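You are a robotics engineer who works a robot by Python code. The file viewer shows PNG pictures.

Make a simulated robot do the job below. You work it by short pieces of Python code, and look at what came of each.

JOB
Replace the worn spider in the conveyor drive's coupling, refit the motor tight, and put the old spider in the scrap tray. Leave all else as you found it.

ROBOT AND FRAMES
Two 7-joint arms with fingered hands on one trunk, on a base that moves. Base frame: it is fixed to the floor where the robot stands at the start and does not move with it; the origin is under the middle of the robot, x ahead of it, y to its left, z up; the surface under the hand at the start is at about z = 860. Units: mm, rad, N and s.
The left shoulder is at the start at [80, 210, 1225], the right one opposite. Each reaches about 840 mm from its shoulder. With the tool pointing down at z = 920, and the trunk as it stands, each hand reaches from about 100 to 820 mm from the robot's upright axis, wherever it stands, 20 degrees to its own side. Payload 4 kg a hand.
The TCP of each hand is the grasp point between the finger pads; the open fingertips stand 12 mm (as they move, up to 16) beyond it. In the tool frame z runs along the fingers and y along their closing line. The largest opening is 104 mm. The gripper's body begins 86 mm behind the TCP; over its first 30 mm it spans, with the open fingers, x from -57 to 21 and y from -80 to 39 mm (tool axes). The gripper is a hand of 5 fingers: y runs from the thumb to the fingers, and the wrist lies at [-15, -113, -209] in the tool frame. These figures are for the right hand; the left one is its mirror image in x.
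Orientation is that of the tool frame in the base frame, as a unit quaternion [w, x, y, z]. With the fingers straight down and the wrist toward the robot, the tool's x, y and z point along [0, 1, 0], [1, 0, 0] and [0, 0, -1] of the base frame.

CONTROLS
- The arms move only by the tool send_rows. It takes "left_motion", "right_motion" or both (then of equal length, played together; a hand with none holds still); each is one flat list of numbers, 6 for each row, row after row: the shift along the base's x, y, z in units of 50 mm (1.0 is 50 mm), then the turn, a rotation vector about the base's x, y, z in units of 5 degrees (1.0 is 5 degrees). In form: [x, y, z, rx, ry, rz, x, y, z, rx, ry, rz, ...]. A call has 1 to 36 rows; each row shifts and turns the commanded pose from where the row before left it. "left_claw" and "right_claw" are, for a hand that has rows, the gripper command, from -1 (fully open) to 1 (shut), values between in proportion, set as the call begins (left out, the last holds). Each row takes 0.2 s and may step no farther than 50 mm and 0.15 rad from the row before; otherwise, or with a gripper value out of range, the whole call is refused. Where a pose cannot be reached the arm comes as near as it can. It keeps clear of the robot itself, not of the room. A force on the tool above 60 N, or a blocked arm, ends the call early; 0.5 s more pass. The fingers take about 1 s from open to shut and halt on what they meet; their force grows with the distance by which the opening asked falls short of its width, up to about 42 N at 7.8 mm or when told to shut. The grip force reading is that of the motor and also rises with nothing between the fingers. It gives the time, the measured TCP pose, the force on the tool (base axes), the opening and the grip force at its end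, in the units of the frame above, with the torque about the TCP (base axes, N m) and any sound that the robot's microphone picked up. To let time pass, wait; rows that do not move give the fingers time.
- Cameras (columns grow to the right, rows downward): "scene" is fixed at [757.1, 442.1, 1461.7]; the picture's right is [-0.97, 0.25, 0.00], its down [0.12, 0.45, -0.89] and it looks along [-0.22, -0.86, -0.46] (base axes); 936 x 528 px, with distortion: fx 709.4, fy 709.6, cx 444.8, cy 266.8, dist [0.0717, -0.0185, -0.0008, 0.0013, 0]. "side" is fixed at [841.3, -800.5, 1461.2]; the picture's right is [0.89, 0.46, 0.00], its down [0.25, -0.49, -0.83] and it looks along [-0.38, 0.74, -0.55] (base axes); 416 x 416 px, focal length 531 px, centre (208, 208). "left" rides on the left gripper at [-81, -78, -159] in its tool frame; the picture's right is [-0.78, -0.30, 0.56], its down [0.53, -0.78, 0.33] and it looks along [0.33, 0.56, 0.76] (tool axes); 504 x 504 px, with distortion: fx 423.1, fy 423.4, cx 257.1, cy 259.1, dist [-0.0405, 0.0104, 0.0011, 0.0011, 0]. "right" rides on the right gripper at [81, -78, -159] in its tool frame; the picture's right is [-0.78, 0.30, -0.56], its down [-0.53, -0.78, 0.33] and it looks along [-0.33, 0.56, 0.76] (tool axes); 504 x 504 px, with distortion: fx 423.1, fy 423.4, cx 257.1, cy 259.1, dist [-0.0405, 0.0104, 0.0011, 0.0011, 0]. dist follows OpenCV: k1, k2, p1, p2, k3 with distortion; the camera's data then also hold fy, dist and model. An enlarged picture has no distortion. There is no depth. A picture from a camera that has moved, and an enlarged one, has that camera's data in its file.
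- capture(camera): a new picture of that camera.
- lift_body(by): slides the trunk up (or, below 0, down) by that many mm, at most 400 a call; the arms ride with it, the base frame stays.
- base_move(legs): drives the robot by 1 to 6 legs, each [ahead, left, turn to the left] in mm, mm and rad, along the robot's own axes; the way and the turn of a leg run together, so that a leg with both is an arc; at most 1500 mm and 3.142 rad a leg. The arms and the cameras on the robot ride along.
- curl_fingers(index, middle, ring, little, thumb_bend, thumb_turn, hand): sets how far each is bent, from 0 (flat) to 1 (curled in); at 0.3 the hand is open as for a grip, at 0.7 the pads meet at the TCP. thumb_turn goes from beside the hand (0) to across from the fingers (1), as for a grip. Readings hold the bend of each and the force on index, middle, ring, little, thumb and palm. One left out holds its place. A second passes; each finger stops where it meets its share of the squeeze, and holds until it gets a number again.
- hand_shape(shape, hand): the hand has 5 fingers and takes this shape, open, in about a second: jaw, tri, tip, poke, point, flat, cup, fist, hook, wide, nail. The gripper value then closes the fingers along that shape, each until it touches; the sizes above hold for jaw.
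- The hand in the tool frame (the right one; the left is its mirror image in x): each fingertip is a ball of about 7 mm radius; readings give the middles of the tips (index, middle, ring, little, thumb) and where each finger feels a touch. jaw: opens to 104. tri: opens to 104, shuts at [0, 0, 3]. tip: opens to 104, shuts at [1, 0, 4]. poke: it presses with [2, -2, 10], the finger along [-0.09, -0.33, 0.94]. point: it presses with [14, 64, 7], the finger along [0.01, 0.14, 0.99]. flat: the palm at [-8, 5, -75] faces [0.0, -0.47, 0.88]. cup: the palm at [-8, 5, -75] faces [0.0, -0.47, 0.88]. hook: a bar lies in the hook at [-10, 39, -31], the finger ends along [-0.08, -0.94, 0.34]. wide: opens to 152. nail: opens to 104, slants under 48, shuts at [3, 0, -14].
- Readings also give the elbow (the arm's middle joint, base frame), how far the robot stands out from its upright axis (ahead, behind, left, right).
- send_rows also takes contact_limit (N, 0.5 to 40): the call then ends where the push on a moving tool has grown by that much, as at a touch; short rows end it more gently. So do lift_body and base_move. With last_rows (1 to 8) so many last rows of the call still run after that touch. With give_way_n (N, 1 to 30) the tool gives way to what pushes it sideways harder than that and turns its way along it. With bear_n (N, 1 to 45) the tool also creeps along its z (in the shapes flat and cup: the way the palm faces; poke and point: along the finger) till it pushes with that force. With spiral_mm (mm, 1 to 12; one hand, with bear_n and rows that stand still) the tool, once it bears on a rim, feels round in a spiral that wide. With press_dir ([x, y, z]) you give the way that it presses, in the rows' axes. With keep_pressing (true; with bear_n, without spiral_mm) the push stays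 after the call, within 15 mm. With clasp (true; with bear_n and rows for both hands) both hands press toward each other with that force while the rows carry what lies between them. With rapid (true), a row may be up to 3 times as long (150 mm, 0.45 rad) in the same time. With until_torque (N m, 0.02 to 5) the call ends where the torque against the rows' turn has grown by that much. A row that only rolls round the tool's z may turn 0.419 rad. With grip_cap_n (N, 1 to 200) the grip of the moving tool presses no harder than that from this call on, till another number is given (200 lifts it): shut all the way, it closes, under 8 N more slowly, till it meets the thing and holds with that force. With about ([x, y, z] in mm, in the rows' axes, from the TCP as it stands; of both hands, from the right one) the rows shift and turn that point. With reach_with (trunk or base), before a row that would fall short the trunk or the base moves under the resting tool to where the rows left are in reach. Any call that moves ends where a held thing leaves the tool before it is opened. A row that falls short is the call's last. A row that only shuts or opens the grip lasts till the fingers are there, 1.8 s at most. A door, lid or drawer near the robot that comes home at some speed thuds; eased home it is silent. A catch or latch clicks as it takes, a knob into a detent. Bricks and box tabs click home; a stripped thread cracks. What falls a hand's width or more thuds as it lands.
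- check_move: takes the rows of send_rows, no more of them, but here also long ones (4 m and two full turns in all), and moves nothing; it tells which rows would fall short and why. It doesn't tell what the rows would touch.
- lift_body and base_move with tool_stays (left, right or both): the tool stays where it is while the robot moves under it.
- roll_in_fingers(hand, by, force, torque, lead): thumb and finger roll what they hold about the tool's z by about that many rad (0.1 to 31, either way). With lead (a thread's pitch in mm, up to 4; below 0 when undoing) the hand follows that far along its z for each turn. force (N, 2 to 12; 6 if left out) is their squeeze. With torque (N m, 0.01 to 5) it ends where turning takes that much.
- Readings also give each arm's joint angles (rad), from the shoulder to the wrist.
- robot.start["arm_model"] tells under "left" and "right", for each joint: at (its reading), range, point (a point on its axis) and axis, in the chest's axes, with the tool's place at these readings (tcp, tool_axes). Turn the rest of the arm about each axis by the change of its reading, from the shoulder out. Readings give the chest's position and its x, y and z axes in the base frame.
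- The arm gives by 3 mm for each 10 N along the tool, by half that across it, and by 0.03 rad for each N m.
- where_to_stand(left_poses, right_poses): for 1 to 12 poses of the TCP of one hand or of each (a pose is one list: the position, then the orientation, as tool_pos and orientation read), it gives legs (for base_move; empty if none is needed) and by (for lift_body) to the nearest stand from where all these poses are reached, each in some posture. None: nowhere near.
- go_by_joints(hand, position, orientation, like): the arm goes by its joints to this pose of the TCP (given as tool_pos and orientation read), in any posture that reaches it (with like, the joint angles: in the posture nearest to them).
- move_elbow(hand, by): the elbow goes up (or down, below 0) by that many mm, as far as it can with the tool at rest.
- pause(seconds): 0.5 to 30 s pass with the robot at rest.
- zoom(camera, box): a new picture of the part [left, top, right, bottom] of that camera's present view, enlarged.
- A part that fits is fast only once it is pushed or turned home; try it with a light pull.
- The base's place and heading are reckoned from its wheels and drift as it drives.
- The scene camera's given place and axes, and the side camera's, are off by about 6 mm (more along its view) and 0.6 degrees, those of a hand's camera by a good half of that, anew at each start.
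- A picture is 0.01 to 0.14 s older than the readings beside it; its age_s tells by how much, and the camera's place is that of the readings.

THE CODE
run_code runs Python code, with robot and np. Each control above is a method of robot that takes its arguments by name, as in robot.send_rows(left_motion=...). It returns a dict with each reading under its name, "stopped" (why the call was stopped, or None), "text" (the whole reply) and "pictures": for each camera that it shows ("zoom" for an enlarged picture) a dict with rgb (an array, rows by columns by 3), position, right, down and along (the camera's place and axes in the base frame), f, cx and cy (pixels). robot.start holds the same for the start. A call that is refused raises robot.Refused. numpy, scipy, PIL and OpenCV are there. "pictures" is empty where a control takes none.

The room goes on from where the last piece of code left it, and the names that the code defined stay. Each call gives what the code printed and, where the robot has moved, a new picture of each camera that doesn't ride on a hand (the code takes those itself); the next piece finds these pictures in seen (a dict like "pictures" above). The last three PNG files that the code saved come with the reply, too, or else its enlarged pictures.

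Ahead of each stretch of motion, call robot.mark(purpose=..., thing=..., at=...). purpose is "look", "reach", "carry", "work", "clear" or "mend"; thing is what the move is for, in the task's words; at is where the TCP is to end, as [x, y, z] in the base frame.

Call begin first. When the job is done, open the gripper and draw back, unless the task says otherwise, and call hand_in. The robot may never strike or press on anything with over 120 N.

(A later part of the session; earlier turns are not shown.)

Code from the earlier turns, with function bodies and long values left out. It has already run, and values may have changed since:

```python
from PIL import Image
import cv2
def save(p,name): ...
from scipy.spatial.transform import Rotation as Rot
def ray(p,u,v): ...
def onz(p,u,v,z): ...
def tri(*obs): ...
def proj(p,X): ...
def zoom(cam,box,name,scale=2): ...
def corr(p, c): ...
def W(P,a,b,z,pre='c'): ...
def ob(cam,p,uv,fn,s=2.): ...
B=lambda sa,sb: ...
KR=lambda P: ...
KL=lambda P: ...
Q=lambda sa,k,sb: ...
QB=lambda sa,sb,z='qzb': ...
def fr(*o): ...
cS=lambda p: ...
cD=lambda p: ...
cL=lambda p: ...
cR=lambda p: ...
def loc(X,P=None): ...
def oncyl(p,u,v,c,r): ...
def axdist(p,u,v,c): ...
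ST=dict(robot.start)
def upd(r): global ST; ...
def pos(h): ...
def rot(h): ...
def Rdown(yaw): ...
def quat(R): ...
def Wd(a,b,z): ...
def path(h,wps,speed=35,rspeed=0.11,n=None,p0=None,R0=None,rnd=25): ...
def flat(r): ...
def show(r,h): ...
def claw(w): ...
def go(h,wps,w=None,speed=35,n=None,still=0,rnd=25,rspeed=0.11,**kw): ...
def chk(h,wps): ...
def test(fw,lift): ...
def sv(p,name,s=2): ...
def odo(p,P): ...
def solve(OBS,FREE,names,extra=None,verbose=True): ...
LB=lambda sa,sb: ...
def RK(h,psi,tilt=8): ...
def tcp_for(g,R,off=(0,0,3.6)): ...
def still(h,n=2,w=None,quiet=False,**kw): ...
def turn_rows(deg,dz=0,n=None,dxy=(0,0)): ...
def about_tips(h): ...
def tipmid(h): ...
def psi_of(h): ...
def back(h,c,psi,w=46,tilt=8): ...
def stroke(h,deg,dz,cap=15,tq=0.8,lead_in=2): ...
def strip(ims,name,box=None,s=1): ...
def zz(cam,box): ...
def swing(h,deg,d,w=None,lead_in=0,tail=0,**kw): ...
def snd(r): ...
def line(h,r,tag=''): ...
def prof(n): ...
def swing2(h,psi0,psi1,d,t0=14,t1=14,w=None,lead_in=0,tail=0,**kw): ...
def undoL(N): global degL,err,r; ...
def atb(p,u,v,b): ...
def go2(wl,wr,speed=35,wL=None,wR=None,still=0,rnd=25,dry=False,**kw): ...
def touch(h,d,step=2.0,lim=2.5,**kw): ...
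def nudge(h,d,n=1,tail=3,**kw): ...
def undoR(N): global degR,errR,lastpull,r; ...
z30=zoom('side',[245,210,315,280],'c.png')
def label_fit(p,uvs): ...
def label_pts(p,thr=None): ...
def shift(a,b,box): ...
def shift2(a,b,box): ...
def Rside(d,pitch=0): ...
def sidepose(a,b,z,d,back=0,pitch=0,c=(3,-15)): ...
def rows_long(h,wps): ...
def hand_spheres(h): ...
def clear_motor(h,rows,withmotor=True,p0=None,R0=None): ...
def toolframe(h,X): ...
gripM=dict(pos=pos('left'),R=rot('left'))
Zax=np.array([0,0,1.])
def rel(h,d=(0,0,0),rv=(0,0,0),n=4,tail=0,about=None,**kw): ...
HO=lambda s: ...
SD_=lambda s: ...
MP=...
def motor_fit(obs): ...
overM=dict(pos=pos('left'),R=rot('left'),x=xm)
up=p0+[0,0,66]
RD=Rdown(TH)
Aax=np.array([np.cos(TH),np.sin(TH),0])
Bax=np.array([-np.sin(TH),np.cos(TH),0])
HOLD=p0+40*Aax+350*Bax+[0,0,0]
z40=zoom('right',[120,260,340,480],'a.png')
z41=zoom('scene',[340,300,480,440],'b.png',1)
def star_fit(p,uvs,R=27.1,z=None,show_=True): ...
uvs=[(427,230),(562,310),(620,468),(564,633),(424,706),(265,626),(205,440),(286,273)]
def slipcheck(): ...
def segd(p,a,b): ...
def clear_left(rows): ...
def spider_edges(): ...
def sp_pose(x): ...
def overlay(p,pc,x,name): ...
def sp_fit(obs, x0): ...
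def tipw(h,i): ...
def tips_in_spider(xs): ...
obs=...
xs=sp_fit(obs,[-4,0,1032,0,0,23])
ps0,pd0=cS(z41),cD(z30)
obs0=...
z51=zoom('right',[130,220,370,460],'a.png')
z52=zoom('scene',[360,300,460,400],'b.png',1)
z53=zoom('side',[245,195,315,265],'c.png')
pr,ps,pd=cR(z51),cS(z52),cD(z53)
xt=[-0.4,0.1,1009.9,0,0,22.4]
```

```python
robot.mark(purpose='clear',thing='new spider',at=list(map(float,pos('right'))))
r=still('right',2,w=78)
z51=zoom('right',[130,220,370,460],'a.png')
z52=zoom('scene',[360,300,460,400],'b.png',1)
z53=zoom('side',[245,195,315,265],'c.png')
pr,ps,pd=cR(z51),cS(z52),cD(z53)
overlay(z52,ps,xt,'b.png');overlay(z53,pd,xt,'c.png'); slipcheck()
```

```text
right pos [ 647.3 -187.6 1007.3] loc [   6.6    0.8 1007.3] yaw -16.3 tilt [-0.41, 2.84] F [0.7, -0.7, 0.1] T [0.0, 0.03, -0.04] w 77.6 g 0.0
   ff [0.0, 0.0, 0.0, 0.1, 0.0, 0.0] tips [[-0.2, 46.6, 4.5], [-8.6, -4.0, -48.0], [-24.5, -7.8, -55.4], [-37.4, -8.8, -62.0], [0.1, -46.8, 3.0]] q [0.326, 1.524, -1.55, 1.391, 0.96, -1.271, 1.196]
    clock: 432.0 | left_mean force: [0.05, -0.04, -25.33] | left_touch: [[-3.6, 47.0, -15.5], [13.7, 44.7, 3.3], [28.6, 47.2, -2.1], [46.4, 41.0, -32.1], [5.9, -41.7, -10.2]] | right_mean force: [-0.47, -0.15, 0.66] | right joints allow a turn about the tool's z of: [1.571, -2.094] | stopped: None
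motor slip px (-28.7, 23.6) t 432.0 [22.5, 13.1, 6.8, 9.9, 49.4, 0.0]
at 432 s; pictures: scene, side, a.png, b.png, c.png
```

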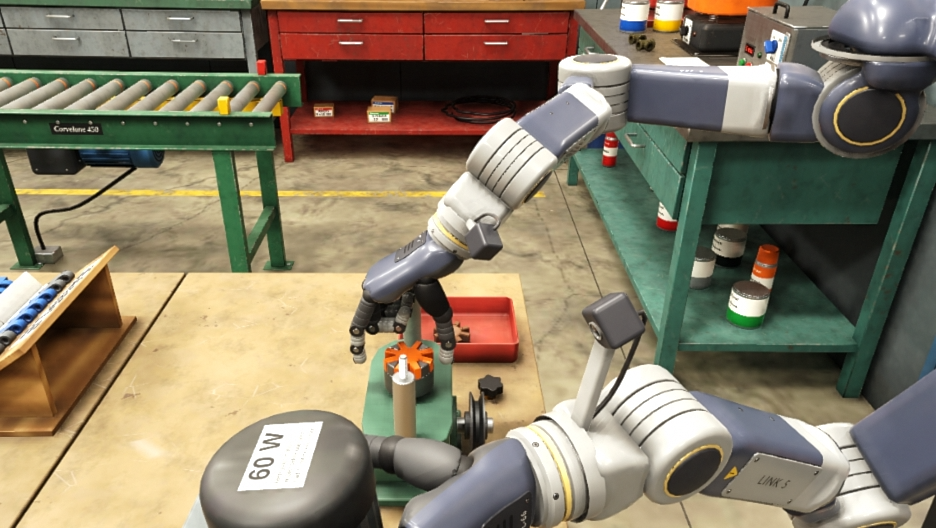

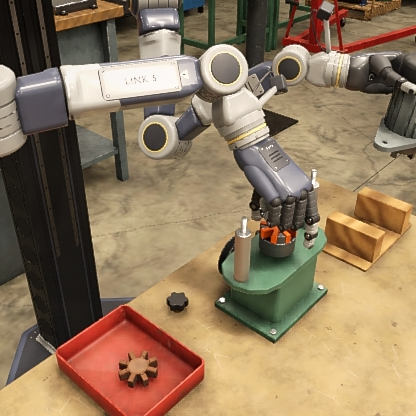

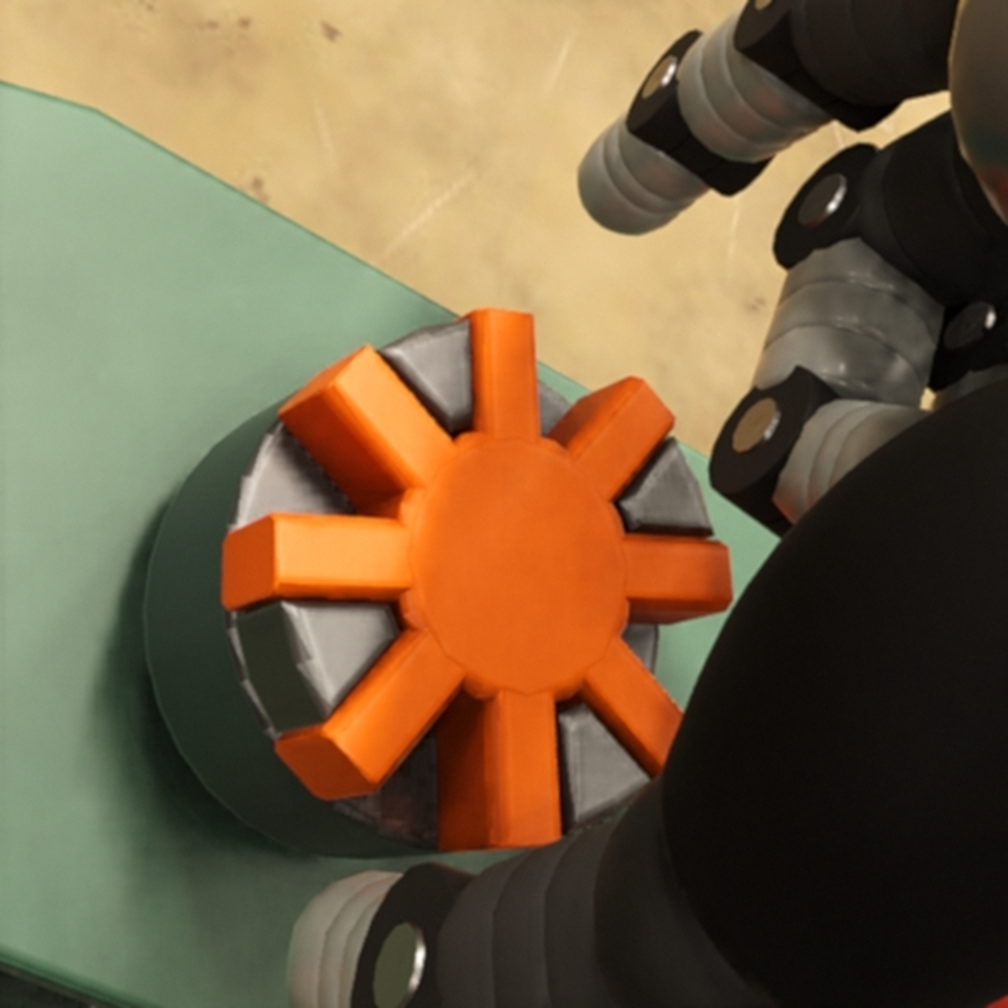

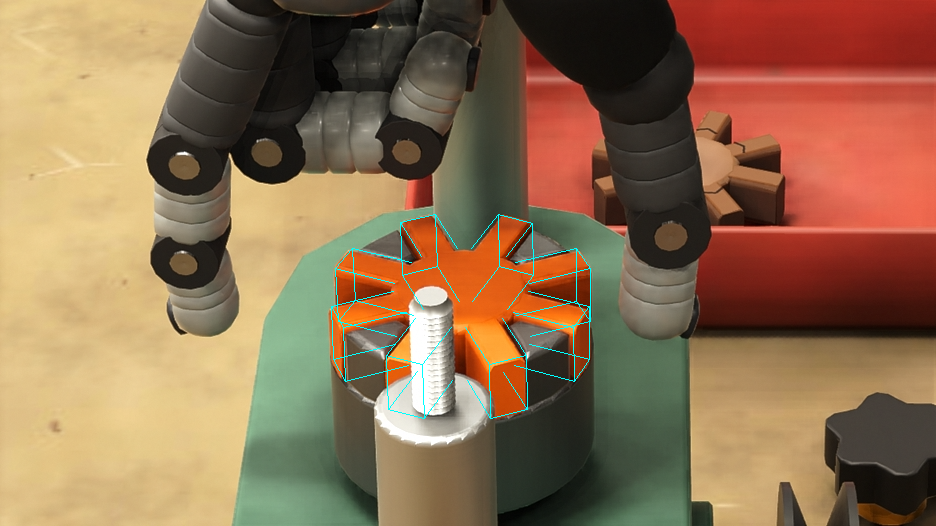

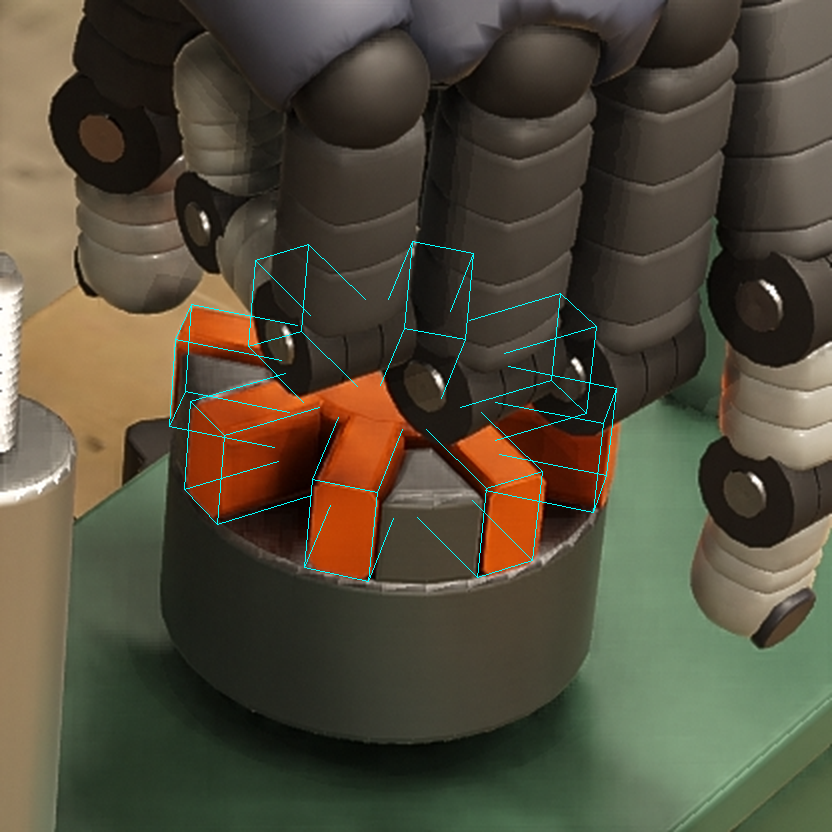

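```python
import inspect
print(pos('left'),loc(pos('left')),pos('right'),loc(pos('right')))
print(overM, gripM)
```

```text
[ 774.4  130.5 1154.4] [  48.3  340.8 1154.4] [ 647.3 -187.6 1007.3] [   6.6    0.8 1007.3]
{'pos': array([ 650.8, -195. , 1165.3]), 'R': Rotation.from_matrix(array([[ 0. ,  0.4,  0.9],
                            [-0. ,  0.9, -0.4],
                            [-1. ,  0. ,  0. ]])), 'x': array([   0.7,   -1. , 1074.4,    1.1,    1.2,   -1.1])} {'pos': array([ 649.8, -193.3, 1139. ]), 'R': Rotation.from_matrix(array([[ 0. ,  0.4,  0.9],
                            [ 0. ,  0.9, -0.4],
                            [-1. ,  0. ,  0. ]]))}
at 432 s; pictures: none, as the robot has not moved
```

```python
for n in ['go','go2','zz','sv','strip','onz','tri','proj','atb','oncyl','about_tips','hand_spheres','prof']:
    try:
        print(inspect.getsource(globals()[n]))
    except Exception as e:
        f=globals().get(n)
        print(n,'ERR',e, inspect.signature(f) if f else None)
print(MP)
print(HOLD, up)
for c in ['scene','side','left']:
    r=robot.capture(camera=c); Image.fromarray(r['pictures'][c]['rgb']).save(f'c_{c}.png')
upd(r)
print({k:v for k,v in ST.items() if k!='text'})
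```

```text
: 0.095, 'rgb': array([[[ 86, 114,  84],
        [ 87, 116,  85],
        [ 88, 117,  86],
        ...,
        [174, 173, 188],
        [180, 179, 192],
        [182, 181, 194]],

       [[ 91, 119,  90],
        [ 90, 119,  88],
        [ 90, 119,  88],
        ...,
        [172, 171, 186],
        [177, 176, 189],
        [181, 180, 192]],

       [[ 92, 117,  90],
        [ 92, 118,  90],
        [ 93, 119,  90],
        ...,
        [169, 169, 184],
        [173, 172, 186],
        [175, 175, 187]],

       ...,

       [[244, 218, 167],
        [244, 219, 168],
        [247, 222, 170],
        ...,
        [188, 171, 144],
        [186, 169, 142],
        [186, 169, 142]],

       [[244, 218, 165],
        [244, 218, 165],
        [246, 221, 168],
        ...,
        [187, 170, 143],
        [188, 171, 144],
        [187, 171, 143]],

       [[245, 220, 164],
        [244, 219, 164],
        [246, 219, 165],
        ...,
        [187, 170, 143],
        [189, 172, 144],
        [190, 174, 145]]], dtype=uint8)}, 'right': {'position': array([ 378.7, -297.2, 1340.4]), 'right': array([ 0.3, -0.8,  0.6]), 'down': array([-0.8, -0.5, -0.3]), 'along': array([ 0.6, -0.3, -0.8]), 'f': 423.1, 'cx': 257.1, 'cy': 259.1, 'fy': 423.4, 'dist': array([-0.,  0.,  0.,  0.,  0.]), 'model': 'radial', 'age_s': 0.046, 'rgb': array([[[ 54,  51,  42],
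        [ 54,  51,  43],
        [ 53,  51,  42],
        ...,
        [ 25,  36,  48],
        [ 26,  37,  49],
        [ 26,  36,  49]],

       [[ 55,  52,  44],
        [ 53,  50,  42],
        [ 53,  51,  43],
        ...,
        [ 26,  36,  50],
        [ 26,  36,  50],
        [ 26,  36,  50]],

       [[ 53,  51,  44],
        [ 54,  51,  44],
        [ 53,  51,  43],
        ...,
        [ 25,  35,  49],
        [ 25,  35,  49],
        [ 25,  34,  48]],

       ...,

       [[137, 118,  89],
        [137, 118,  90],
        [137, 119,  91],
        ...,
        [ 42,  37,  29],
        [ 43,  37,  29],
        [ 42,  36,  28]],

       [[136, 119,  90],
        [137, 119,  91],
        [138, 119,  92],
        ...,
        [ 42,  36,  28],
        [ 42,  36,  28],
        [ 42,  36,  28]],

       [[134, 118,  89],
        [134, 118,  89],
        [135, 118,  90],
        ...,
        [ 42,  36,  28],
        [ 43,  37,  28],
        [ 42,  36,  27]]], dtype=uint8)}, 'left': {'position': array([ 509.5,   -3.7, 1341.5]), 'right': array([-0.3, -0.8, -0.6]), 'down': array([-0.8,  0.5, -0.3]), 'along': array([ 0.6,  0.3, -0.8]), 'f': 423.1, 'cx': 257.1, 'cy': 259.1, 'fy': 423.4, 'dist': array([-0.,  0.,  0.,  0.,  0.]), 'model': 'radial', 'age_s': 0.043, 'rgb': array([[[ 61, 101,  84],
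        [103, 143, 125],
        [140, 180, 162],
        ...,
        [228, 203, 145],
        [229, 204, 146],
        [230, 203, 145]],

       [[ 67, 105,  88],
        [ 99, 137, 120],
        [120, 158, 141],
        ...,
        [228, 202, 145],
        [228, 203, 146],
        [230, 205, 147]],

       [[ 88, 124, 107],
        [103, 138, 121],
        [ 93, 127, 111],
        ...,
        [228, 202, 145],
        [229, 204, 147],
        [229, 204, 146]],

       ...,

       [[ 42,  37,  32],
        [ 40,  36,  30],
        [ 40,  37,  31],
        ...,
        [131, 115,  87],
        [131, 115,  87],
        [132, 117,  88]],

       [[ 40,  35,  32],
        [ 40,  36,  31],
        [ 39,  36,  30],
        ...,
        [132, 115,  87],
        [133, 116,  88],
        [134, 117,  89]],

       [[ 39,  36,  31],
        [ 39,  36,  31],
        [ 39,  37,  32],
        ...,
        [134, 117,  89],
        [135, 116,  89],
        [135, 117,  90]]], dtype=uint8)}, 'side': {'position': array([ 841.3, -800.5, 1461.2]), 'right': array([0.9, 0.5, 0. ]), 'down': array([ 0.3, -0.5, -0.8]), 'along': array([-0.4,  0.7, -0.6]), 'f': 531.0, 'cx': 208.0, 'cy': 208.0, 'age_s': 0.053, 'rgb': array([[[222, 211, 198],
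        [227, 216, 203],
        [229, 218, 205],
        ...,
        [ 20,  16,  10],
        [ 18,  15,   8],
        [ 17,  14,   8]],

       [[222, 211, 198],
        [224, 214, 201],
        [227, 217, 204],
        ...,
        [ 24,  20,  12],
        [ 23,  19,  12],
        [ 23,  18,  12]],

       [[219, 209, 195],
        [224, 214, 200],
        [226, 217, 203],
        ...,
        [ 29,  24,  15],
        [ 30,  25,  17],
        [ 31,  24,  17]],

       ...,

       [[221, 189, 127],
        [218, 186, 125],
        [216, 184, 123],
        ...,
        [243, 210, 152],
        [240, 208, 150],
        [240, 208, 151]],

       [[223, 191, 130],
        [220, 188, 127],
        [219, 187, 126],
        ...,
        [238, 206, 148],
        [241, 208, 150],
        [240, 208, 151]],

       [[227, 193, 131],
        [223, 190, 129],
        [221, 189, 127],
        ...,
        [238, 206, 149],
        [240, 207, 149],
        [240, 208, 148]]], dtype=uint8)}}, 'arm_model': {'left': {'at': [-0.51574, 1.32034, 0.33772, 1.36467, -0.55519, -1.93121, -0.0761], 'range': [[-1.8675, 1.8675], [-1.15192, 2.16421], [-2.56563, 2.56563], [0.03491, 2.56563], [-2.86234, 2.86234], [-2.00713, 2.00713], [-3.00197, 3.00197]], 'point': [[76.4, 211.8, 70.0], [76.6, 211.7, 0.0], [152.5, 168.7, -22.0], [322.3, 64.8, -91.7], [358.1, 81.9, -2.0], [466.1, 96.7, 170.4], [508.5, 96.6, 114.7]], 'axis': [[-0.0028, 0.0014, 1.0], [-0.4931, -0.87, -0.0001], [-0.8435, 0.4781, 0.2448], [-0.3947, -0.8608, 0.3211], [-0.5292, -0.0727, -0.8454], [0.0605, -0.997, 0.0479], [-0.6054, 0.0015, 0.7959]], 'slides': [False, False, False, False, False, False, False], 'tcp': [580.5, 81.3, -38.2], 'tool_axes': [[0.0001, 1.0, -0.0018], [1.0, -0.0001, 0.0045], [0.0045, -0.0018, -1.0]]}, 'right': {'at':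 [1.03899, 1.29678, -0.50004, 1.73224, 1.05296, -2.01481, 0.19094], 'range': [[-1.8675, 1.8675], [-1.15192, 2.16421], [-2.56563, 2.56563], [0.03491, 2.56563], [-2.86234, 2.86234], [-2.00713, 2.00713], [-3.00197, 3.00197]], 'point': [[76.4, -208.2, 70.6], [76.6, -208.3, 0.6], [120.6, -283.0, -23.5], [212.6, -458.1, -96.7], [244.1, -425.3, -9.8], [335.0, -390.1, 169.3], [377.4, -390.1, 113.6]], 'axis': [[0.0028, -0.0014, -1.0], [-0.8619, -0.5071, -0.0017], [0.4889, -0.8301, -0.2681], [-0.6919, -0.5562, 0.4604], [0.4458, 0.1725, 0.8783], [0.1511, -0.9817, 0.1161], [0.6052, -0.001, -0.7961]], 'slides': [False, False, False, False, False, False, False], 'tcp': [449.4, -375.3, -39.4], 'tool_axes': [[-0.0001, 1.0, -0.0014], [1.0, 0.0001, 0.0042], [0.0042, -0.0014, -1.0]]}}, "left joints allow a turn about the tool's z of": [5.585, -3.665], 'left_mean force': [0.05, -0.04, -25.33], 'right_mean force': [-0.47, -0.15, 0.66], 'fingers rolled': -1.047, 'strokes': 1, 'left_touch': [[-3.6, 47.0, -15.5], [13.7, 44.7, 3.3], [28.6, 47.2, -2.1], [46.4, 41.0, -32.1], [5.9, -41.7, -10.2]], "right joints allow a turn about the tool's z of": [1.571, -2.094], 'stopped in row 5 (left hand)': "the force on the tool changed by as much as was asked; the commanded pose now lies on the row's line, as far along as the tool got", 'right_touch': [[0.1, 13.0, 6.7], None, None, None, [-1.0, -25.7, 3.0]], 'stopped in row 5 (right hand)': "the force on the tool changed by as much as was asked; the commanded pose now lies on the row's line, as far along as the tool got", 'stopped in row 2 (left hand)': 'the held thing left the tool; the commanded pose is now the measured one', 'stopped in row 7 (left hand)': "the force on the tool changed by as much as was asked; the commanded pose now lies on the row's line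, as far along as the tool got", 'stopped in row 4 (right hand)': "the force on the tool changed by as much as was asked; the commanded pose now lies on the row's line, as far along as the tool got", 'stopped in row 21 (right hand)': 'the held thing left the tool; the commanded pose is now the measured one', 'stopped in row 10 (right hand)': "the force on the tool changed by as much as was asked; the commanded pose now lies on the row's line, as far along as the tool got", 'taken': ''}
at 432 s; pictures: c_scene.png, c_side.png, c_left.png
```

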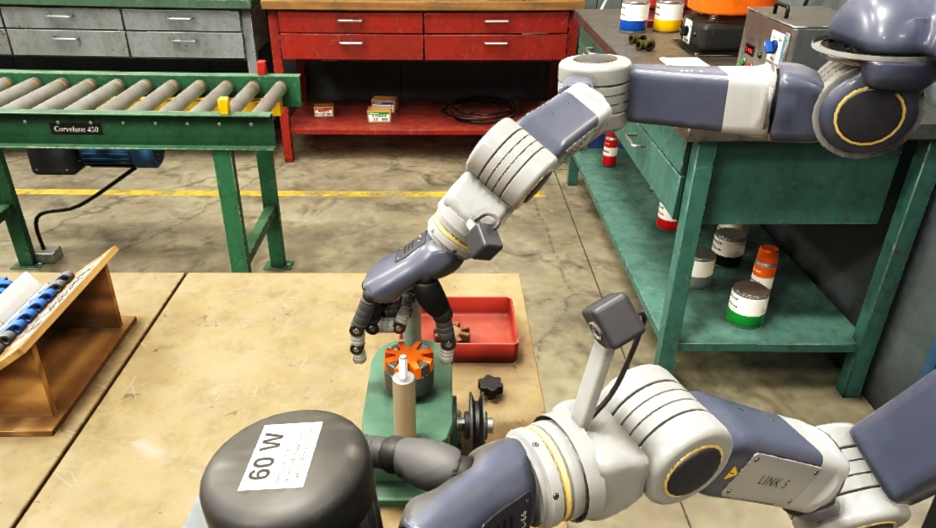

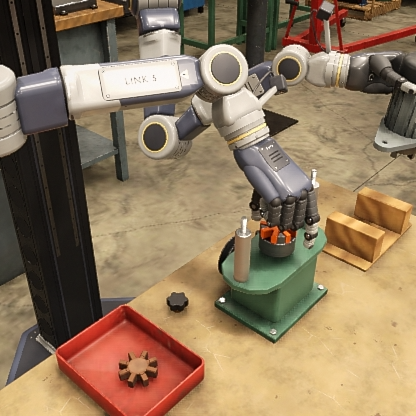

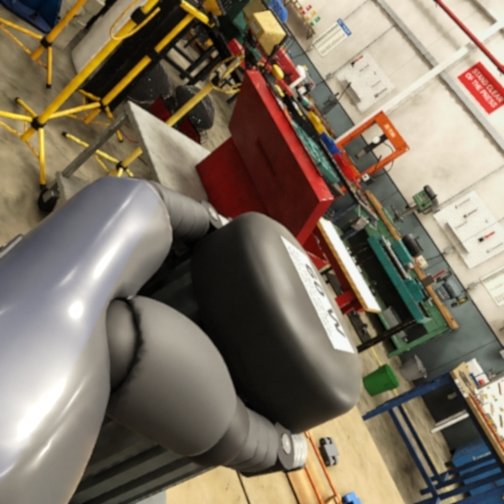

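```python
p=pos('right'); WAIT=Wd(-90,-300,1085)
wps=[(p+[0,0,112],None),(WAIT,RD)]
rows=path('right',wps,speed=36,rnd=22)
print(clear_motor('right',rows,withmotor=False)); print(clear_left(rows))
print(robot.check_move(right_motion=flat(rows))['text'])
print((rot('left')*overM['R'].inv()).as_rotvec(degrees=True), (rot('left')*Rside(-12).inv()).as_rotvec(degrees=True), (gripM['R']*Rside(-12).inv()).as_rotvec(degrees=True))
```

```text
[(34, 'stud'), (44, 'stud'), (70, 'stud'), (89, 'stud'), (67, 'stud'), (41, 'stud'), (30, 'stud'), (44, 'stud'), (72, 'stud'), (104, 'stud'), (136, 'post'), (169, 'post'), (192, 'post'), (202, 'post')]
[158, 165, 177, 194, 213, 234, 258, 284, 309, 334, 359, 384, 402, 410]
every row is in reach
right fingertips at the last pose, as now bent (base frame): [[523.0, -467.0, 1082.0], [472.0, -462.0, 1134.0], [465.0, -477.0, 1141.0], [461.0, -489.0, 1148.0], [432.0, -443.0, 1083.0]]
[ 0.1  2.  -0.6] [-0.5  0.5 -0.3] [ 0.  -0.2  0.6]
at 432 s; pictures: scene, side
```

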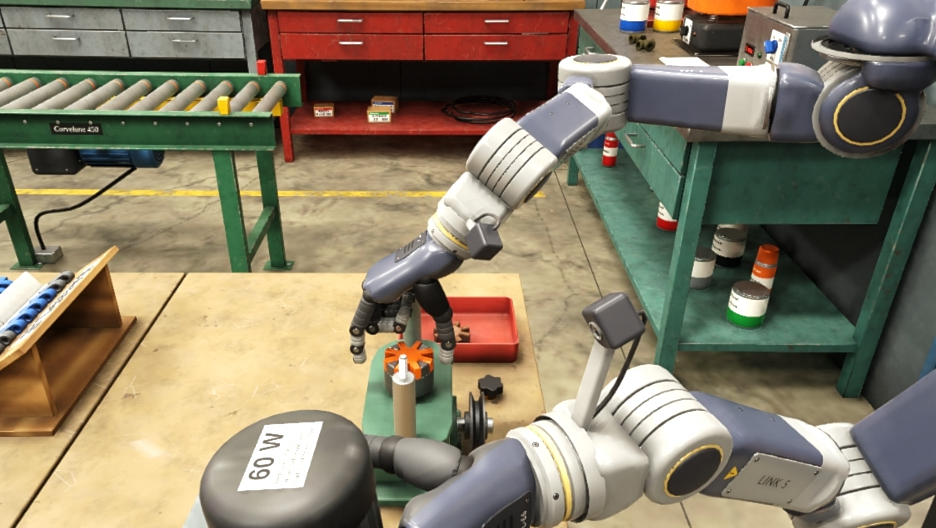

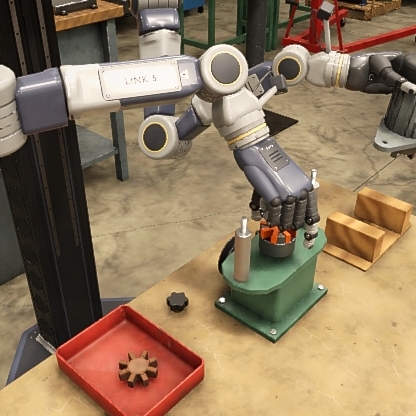

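```python
robot.mark(purpose='clear',thing='new spider',at=[float(v) for v in WAIT])
r=go('right',wps,speed=36,rnd=22)
show(r,'left'); slipcheck()
a=zoom('side',[235,195,325,285],'a.png',1); b=zoom('scene',[360,310,460,410],'b.png',1)
```

```text
right pos [ 479.5 -453.4 1086.5] loc [ -87.8 -299.  1086.5] yaw -14.5 tilt [-0.18, -0.14] F [0.4, -0.4, -0.5] T [0.01, -0.01, -0.01] w 77.4 g 0.0
   ff [0.0, 0.1, 0.1, 0.0, 0.1, 0.0] tips [[-0.2, 46.6, 4.5], [-8.6, -4.0, -48.0], [-24.5, -7.8, -55.4], [-37.4, -8.8, -62.0], [0.1, -46.8, 3.0]] q [1.288, 1.536, -1.286, 1.801, 1.288, -1.285, 0.511]
    clock: 435.8 | left_touch: [[-3.9, 47.2, -14.3], [12.9, 44.5, 3.4], [28.6, 47.2, -1.8], [46.3, 41.3, -32.3], [6.4, -42.6, -10.2]] | right joints allow a turn about the tool's z of: [1.571, -2.269] | stopped: None
left pos [ 774.1  130.  1154.6] loc [  48.2  340.3 1154.6] yaw 63.1 tilt [51.09, -25.93] F [0.4, -0.4, -25.8] T [-0.14, -0.14, 0.0] w 88.3 g 41.9
   ff [22.4, 13.1, 6.7, 9.7, 49.2, 0.0] tips [[-2.3, 51.4, 4.3], [12.8, 48.8, 4.3], [28.9, 49.7, 0.3], [44.3, 56.3, -17.2], [8.3, -46.3, 3.5]] q [-0.562, 0.576, 0.866, 1.792, -0.372, -0.569, 1.461]
    clock: 435.8 | left_touch: [[-3.9, 47.2, -14.3], [12.9, 44.5, 3.4], [28.6, 47.2, -1.8], [46.3, 41.3, -32.3], [6.4, -42.6, -10.2]] | right joints allow a turn about the tool's z of: [1.571, -2.269] | stopped: None
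motor slip px (-29.8, 24.1) t 435.8 [22.4, 13.1, 6.7, 9.7, 49.2, 0.0]
at 436 s; pictures: scene, side, a.png, b.png
```

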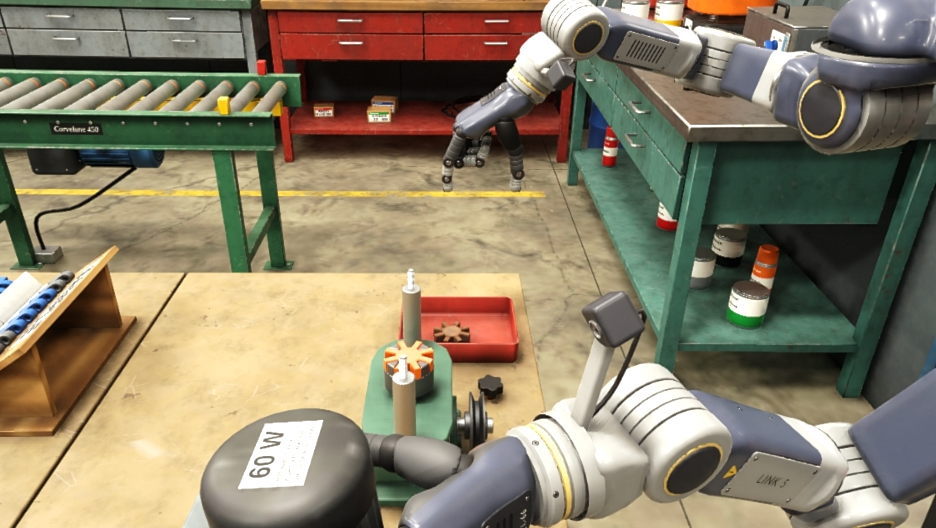

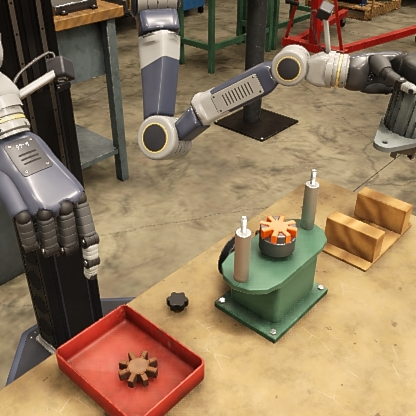

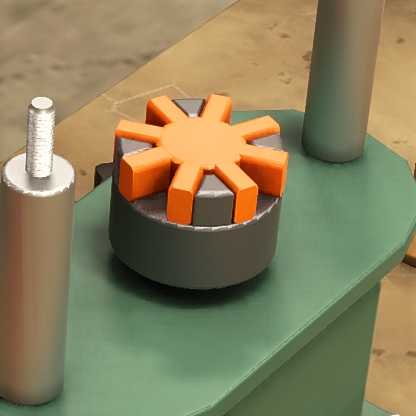

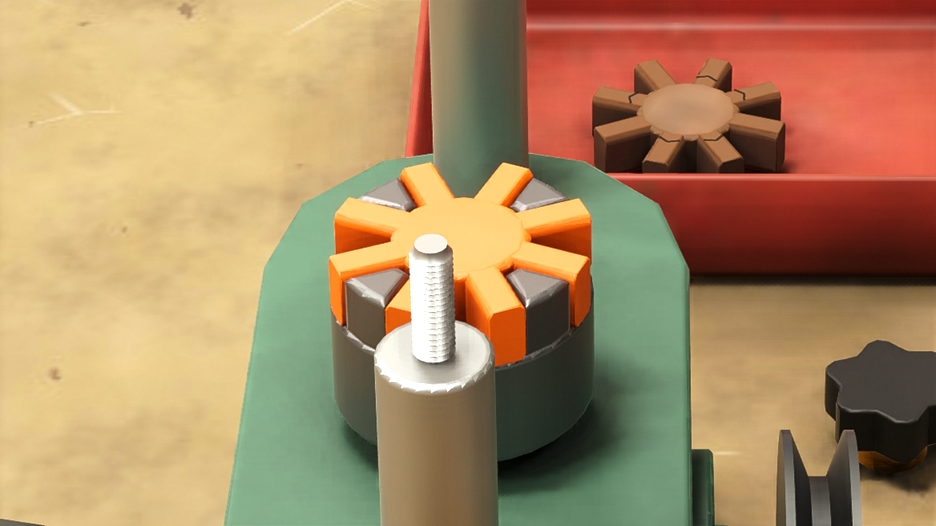

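```python
BS=[205,125,365,285]; BC=[330,240,490,400]
s0=zoom('side',BS,'a.png',2); c0=zoom('scene',BC,'b.png',1)
for b in (85,-85):
    print(b,proj(cD(s0),Wd(0,b,1068.5)),proj(cS(c0),Wd(0,b,1068.5)))
```

```text
85 [[567.7 235.2]] [[444.3 381.5]]
-85 [[203.8 479.8]] [[470.2  99. ]]
at 436 s; pictures: a.png, b.png
```

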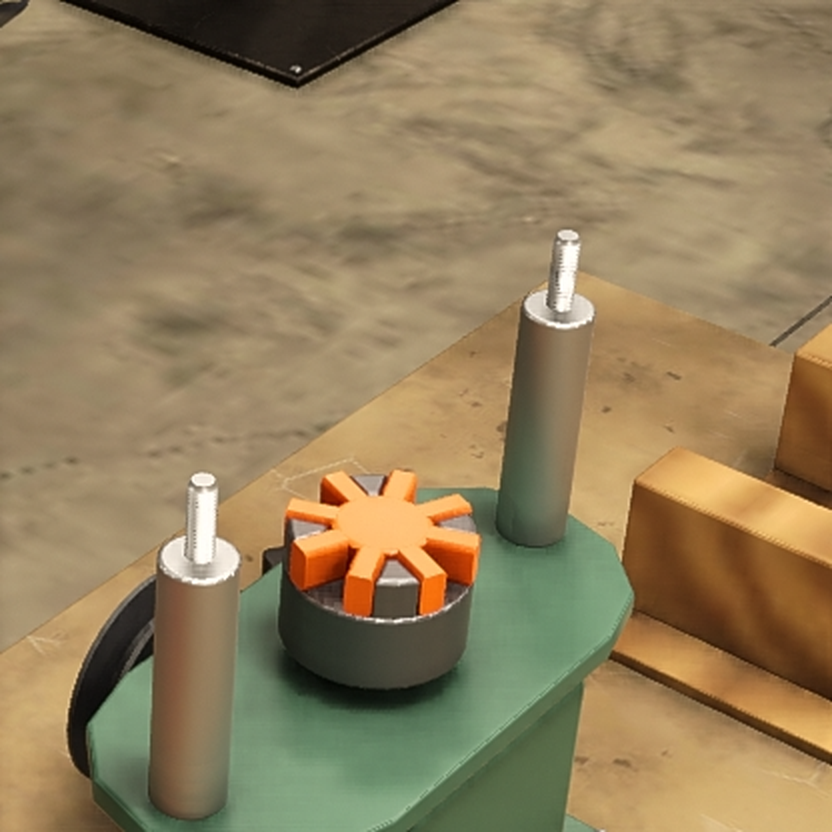

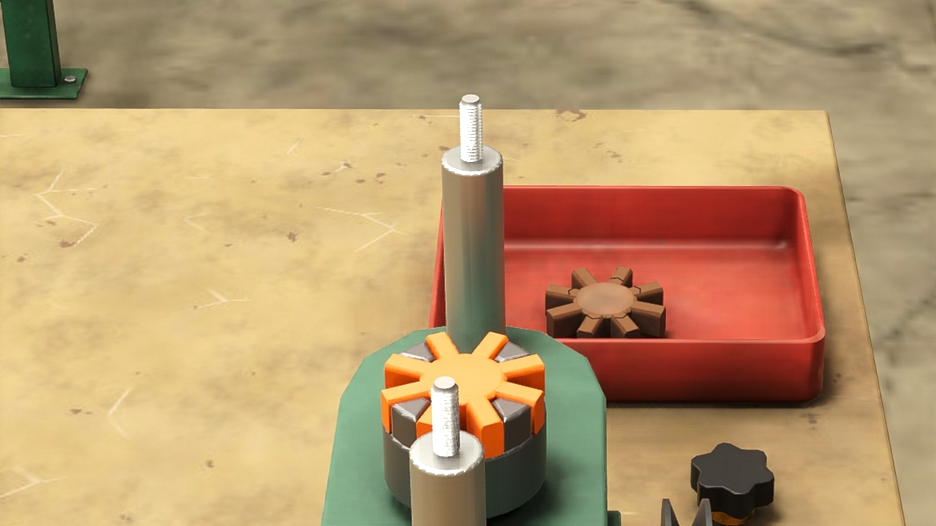

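```python
Mab=np.stack([Aax,Bax,Zax],1)
def want(x,pT,RT,z):
    """given motor fit x at tool pose (pT,RT): tool pose which puts flange centre at (0,0,z), level"""
    dR=Rot.from_rotvec(Mab@np.radians(x[3:])).inv(); c=Wd(*x[:3])
    return Wd(0,0,z)+dR.apply(np.array(pT)-c), dR*RT
x0=overM['x'].copy(); x0[2]-=3
pT,RT=want(x0,overM['pos'],overM['R'],1095); print(pT,loc(pT),(RT*rot('left').inv()).as_rotvec(degrees=True))
top=np.r_[pT[:2],1240]
wps=[(top+25*Aax+215*Bax,RT),(top,RT),(pT,RT)]
rows=path('left',wps,speed=19,rnd=16); print(len(rows))
pp=pos('left')+np.cumsum(rows[:,:3],0)*50
print(np.round([loc(q) for q in pp]).tolist())
print(robot.check_move(left_motion=flat(rows))['text'])
```

```text
[ 649.1 -191.5 1189.1] [   9.3   -2.5 1189.1] [-1.4 -2.8  1.8]
25
[[48.0, 335.0, 1158.0], [46.0, 324.0, 1166.0], [45.0, 309.0, 1176.0], [43.0, 294.0, 1186.0], [41.0, 278.0, 1196.0], [39.0, 263.0, 1206.0], [38.0, 248.0, 1216.0], [36.0, 233.0, 1226.0], [34.0, 218.0, 1235.0], [32.0, 201.0, 1240.0], [30.0, 183.0, 1240.0], [28.0, 165.0, 1240.0], [26.0, 147.0, 1240.0], [24.0, 128.0, 1240.0], [22.0, 110.0, 1240.0], [20.0, 92.0, 1240.0], [18.0, 74.0, 1240.0], [16.0, 56.0, 1240.0], [14.0, 38.0, 1240.0], [12.0, 19.0, 1240.0], [10.0, 4.0, 1237.0], [9.0, -2.0, 1225.0], [9.0, -3.0, 1207.0], [9.0, -3.0, 1194.0], [9.0, -3.0, 1189.0]]
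every row is in reach
left fingertips at the last pose, as now bent (base frame): [[676.0, -145.0, 1191.0], [676.0, -148.0, 1176.0], [673.0, -146.0, 1160.0], [660.0, -134.0, 1144.0], [634.0, -234.0, 1182.0]]
at 436 s; pictures: scene, side
```

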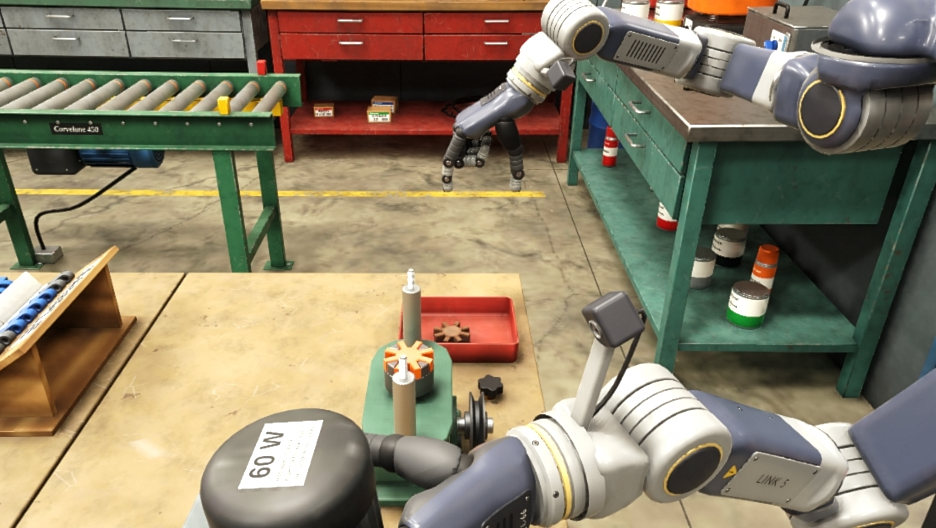

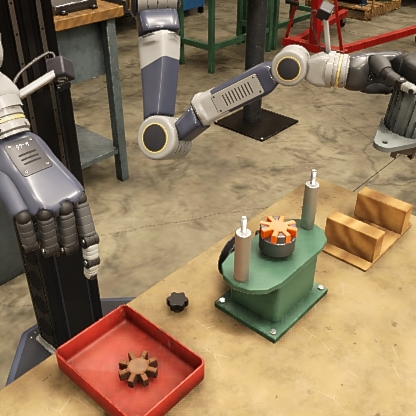

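```python
robot.mark(purpose='carry',thing='motor',at=[float(v) for v in pT])
r=go('left',wps,speed=19,rnd=16,still=1)
slipcheck()
s1=zoom('side',[200,80,360,280],'a.png',2); c1=zoom('scene',[300,150,520,400],'b.png',1)
print((rot('left')*RT.inv()).as_rotvec(degrees=True))
```

```text
left pos [ 650.2 -188.9 1188.6] loc [   9.7    0.3 1188.6] yaw 64.9 tilt [51.82, -24.23] F [-0.1, -0.2, -24.6] T [-0.11, -0.12, -0.02] w 88.4 g 42.2
   ff [22.1, 13.1, 6.5, 10.1, 49.0, 0.0] tips [[-2.3, 51.4, 4.3], [12.8, 48.8, 4.3], [28.9, 49.7, 0.3], [44.3, 56.3, -17.2], [8.3, -46.3, 3.5]] q [-1.236, 0.824, 0.682, 1.395, -1.838, -0.986, 2.663]
    clock: 442.0 | left_touch: [[-3.9, 46.8, -13.9], [14.0, 44.6, 2.5], [28.6, 47.0, -2.1], [45.2, 41.9, -31.3], [7.4, -41.9, -9.9]] | left joints allow a turn about the tool's z of: [4.014, -3.316] | stopped: None
motor slip px (-35.0, 29.8) t 442.0 [22.1, 13.1, 6.5, 10.1, 49.0, 0.0]
[-0.3 -0.2  0.1]
at 442 s; pictures: scene, side, a.png, b.png
```

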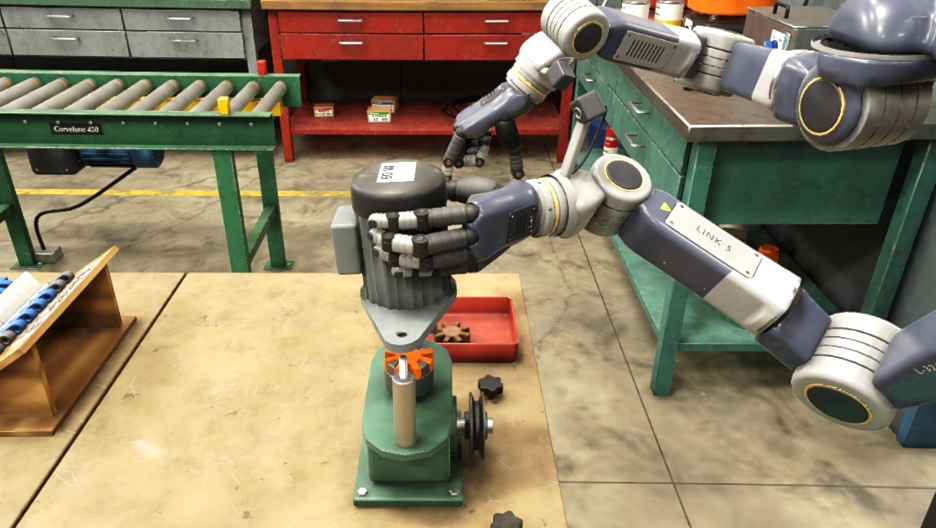

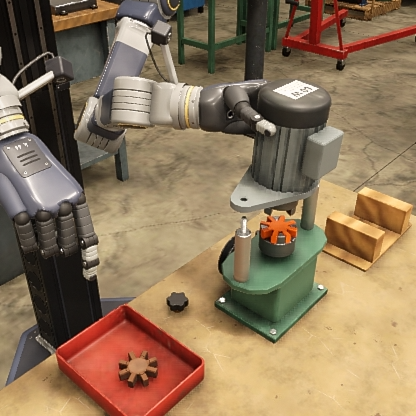

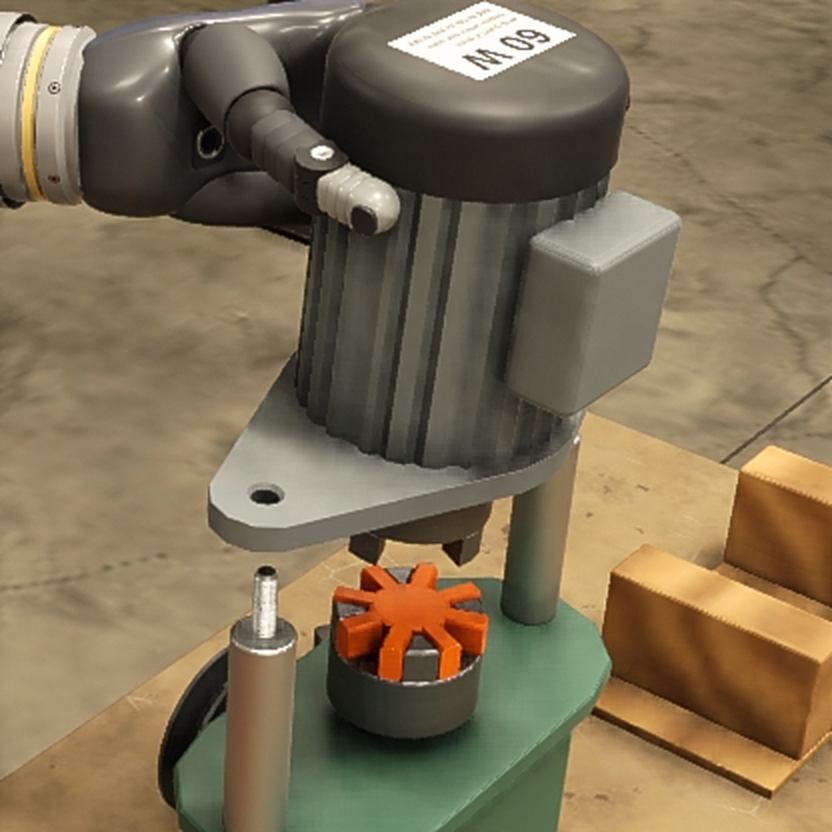

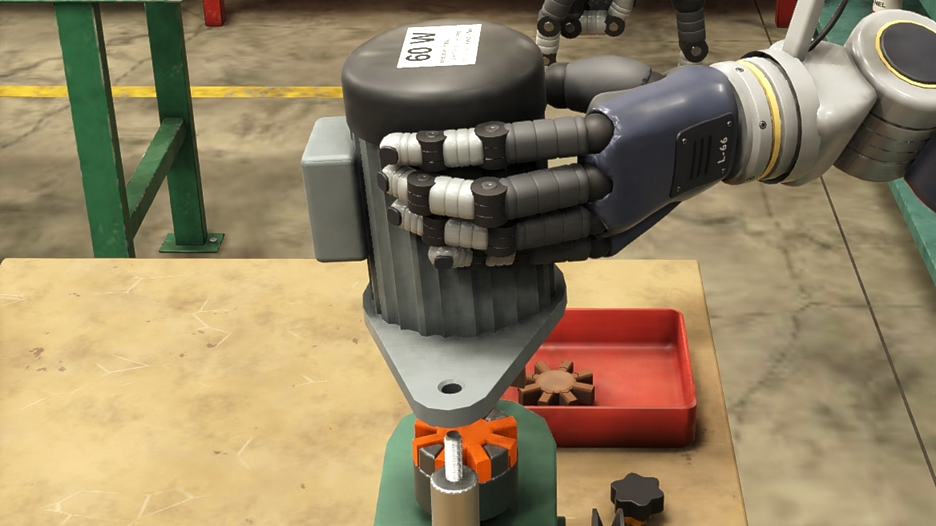

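```python
def quad(p,thr=170):
    g=p['rgb'].astype(float).min(2); m=(g>thr).astype(np.uint8)
    m=cv2.morphologyEx(m,cv2.MORPH_CLOSE,np.ones((9,9),np.uint8))
    cs,_=cv2.findContours(m,cv2.RETR_EXTERNAL,cv2.CHAIN_APPROX_NONE)
    H,W=m.shape
    cs=[c for c in cs if cv2.contourArea(c)>1500]
    c=min(cs,key=lambda c:np.linalg.norm(c[:,0].mean(0)-[W/2,H/2])); hull=cv2.convexHull(c)
    for e in np.linspace(2,30,30):
        q=cv2.approxPolyDP(hull,e,True)
        if len(q)==4: break
    q=q[:,0].astype(float); pts=c[:,0].astype(float); ls=[]
    for i in range(4):
        a,b=q[i],q[(i+1)%4]; d=(b-a)/np.linalg.norm(b-a); n=np.array([-d[1],d[0]])
        t=(pts-a)@d/np.linalg.norm(b-a); s=pts[(t>.12)&(t<.88)&(abs((pts-a)@n)<5)]
        vx,vy,x,y=cv2.fitLine(s.astype(np.float32),cv2.DIST_HUBER,0,.01,.01)[:,0]; ls.append((np.array([x,y]),np.array([vx,vy])))
    out=[]
    for i in range(4):
        (p1,d1),(p2,d2)=ls[i-1],ls[i]; t=np.linalg.solve(np.stack([d1,-d2],1),p2-p1); out.append(p1+t[0]*d1)
    return np.array(out)
sl=zoom('side',[262,56,332,126],'a.png',2); cl=zoom('scene',[352,127,442,217],'b.png',1)
print(quad(sl).round(1),quad(cl).round(1))
sh=zoom('side',[222,180,312,270],'c.png',2)
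```

```text
[[670.  384.5]
 [397.4 514.4]
 [131.3 410.9]
 [408.5 289. ]] [[580.9 201.2]
 [563.  311.4]
 [346.3 321.8]
 [377.7 211.3]]
at 442 s; pictures: a.png, b.png, c.png
```

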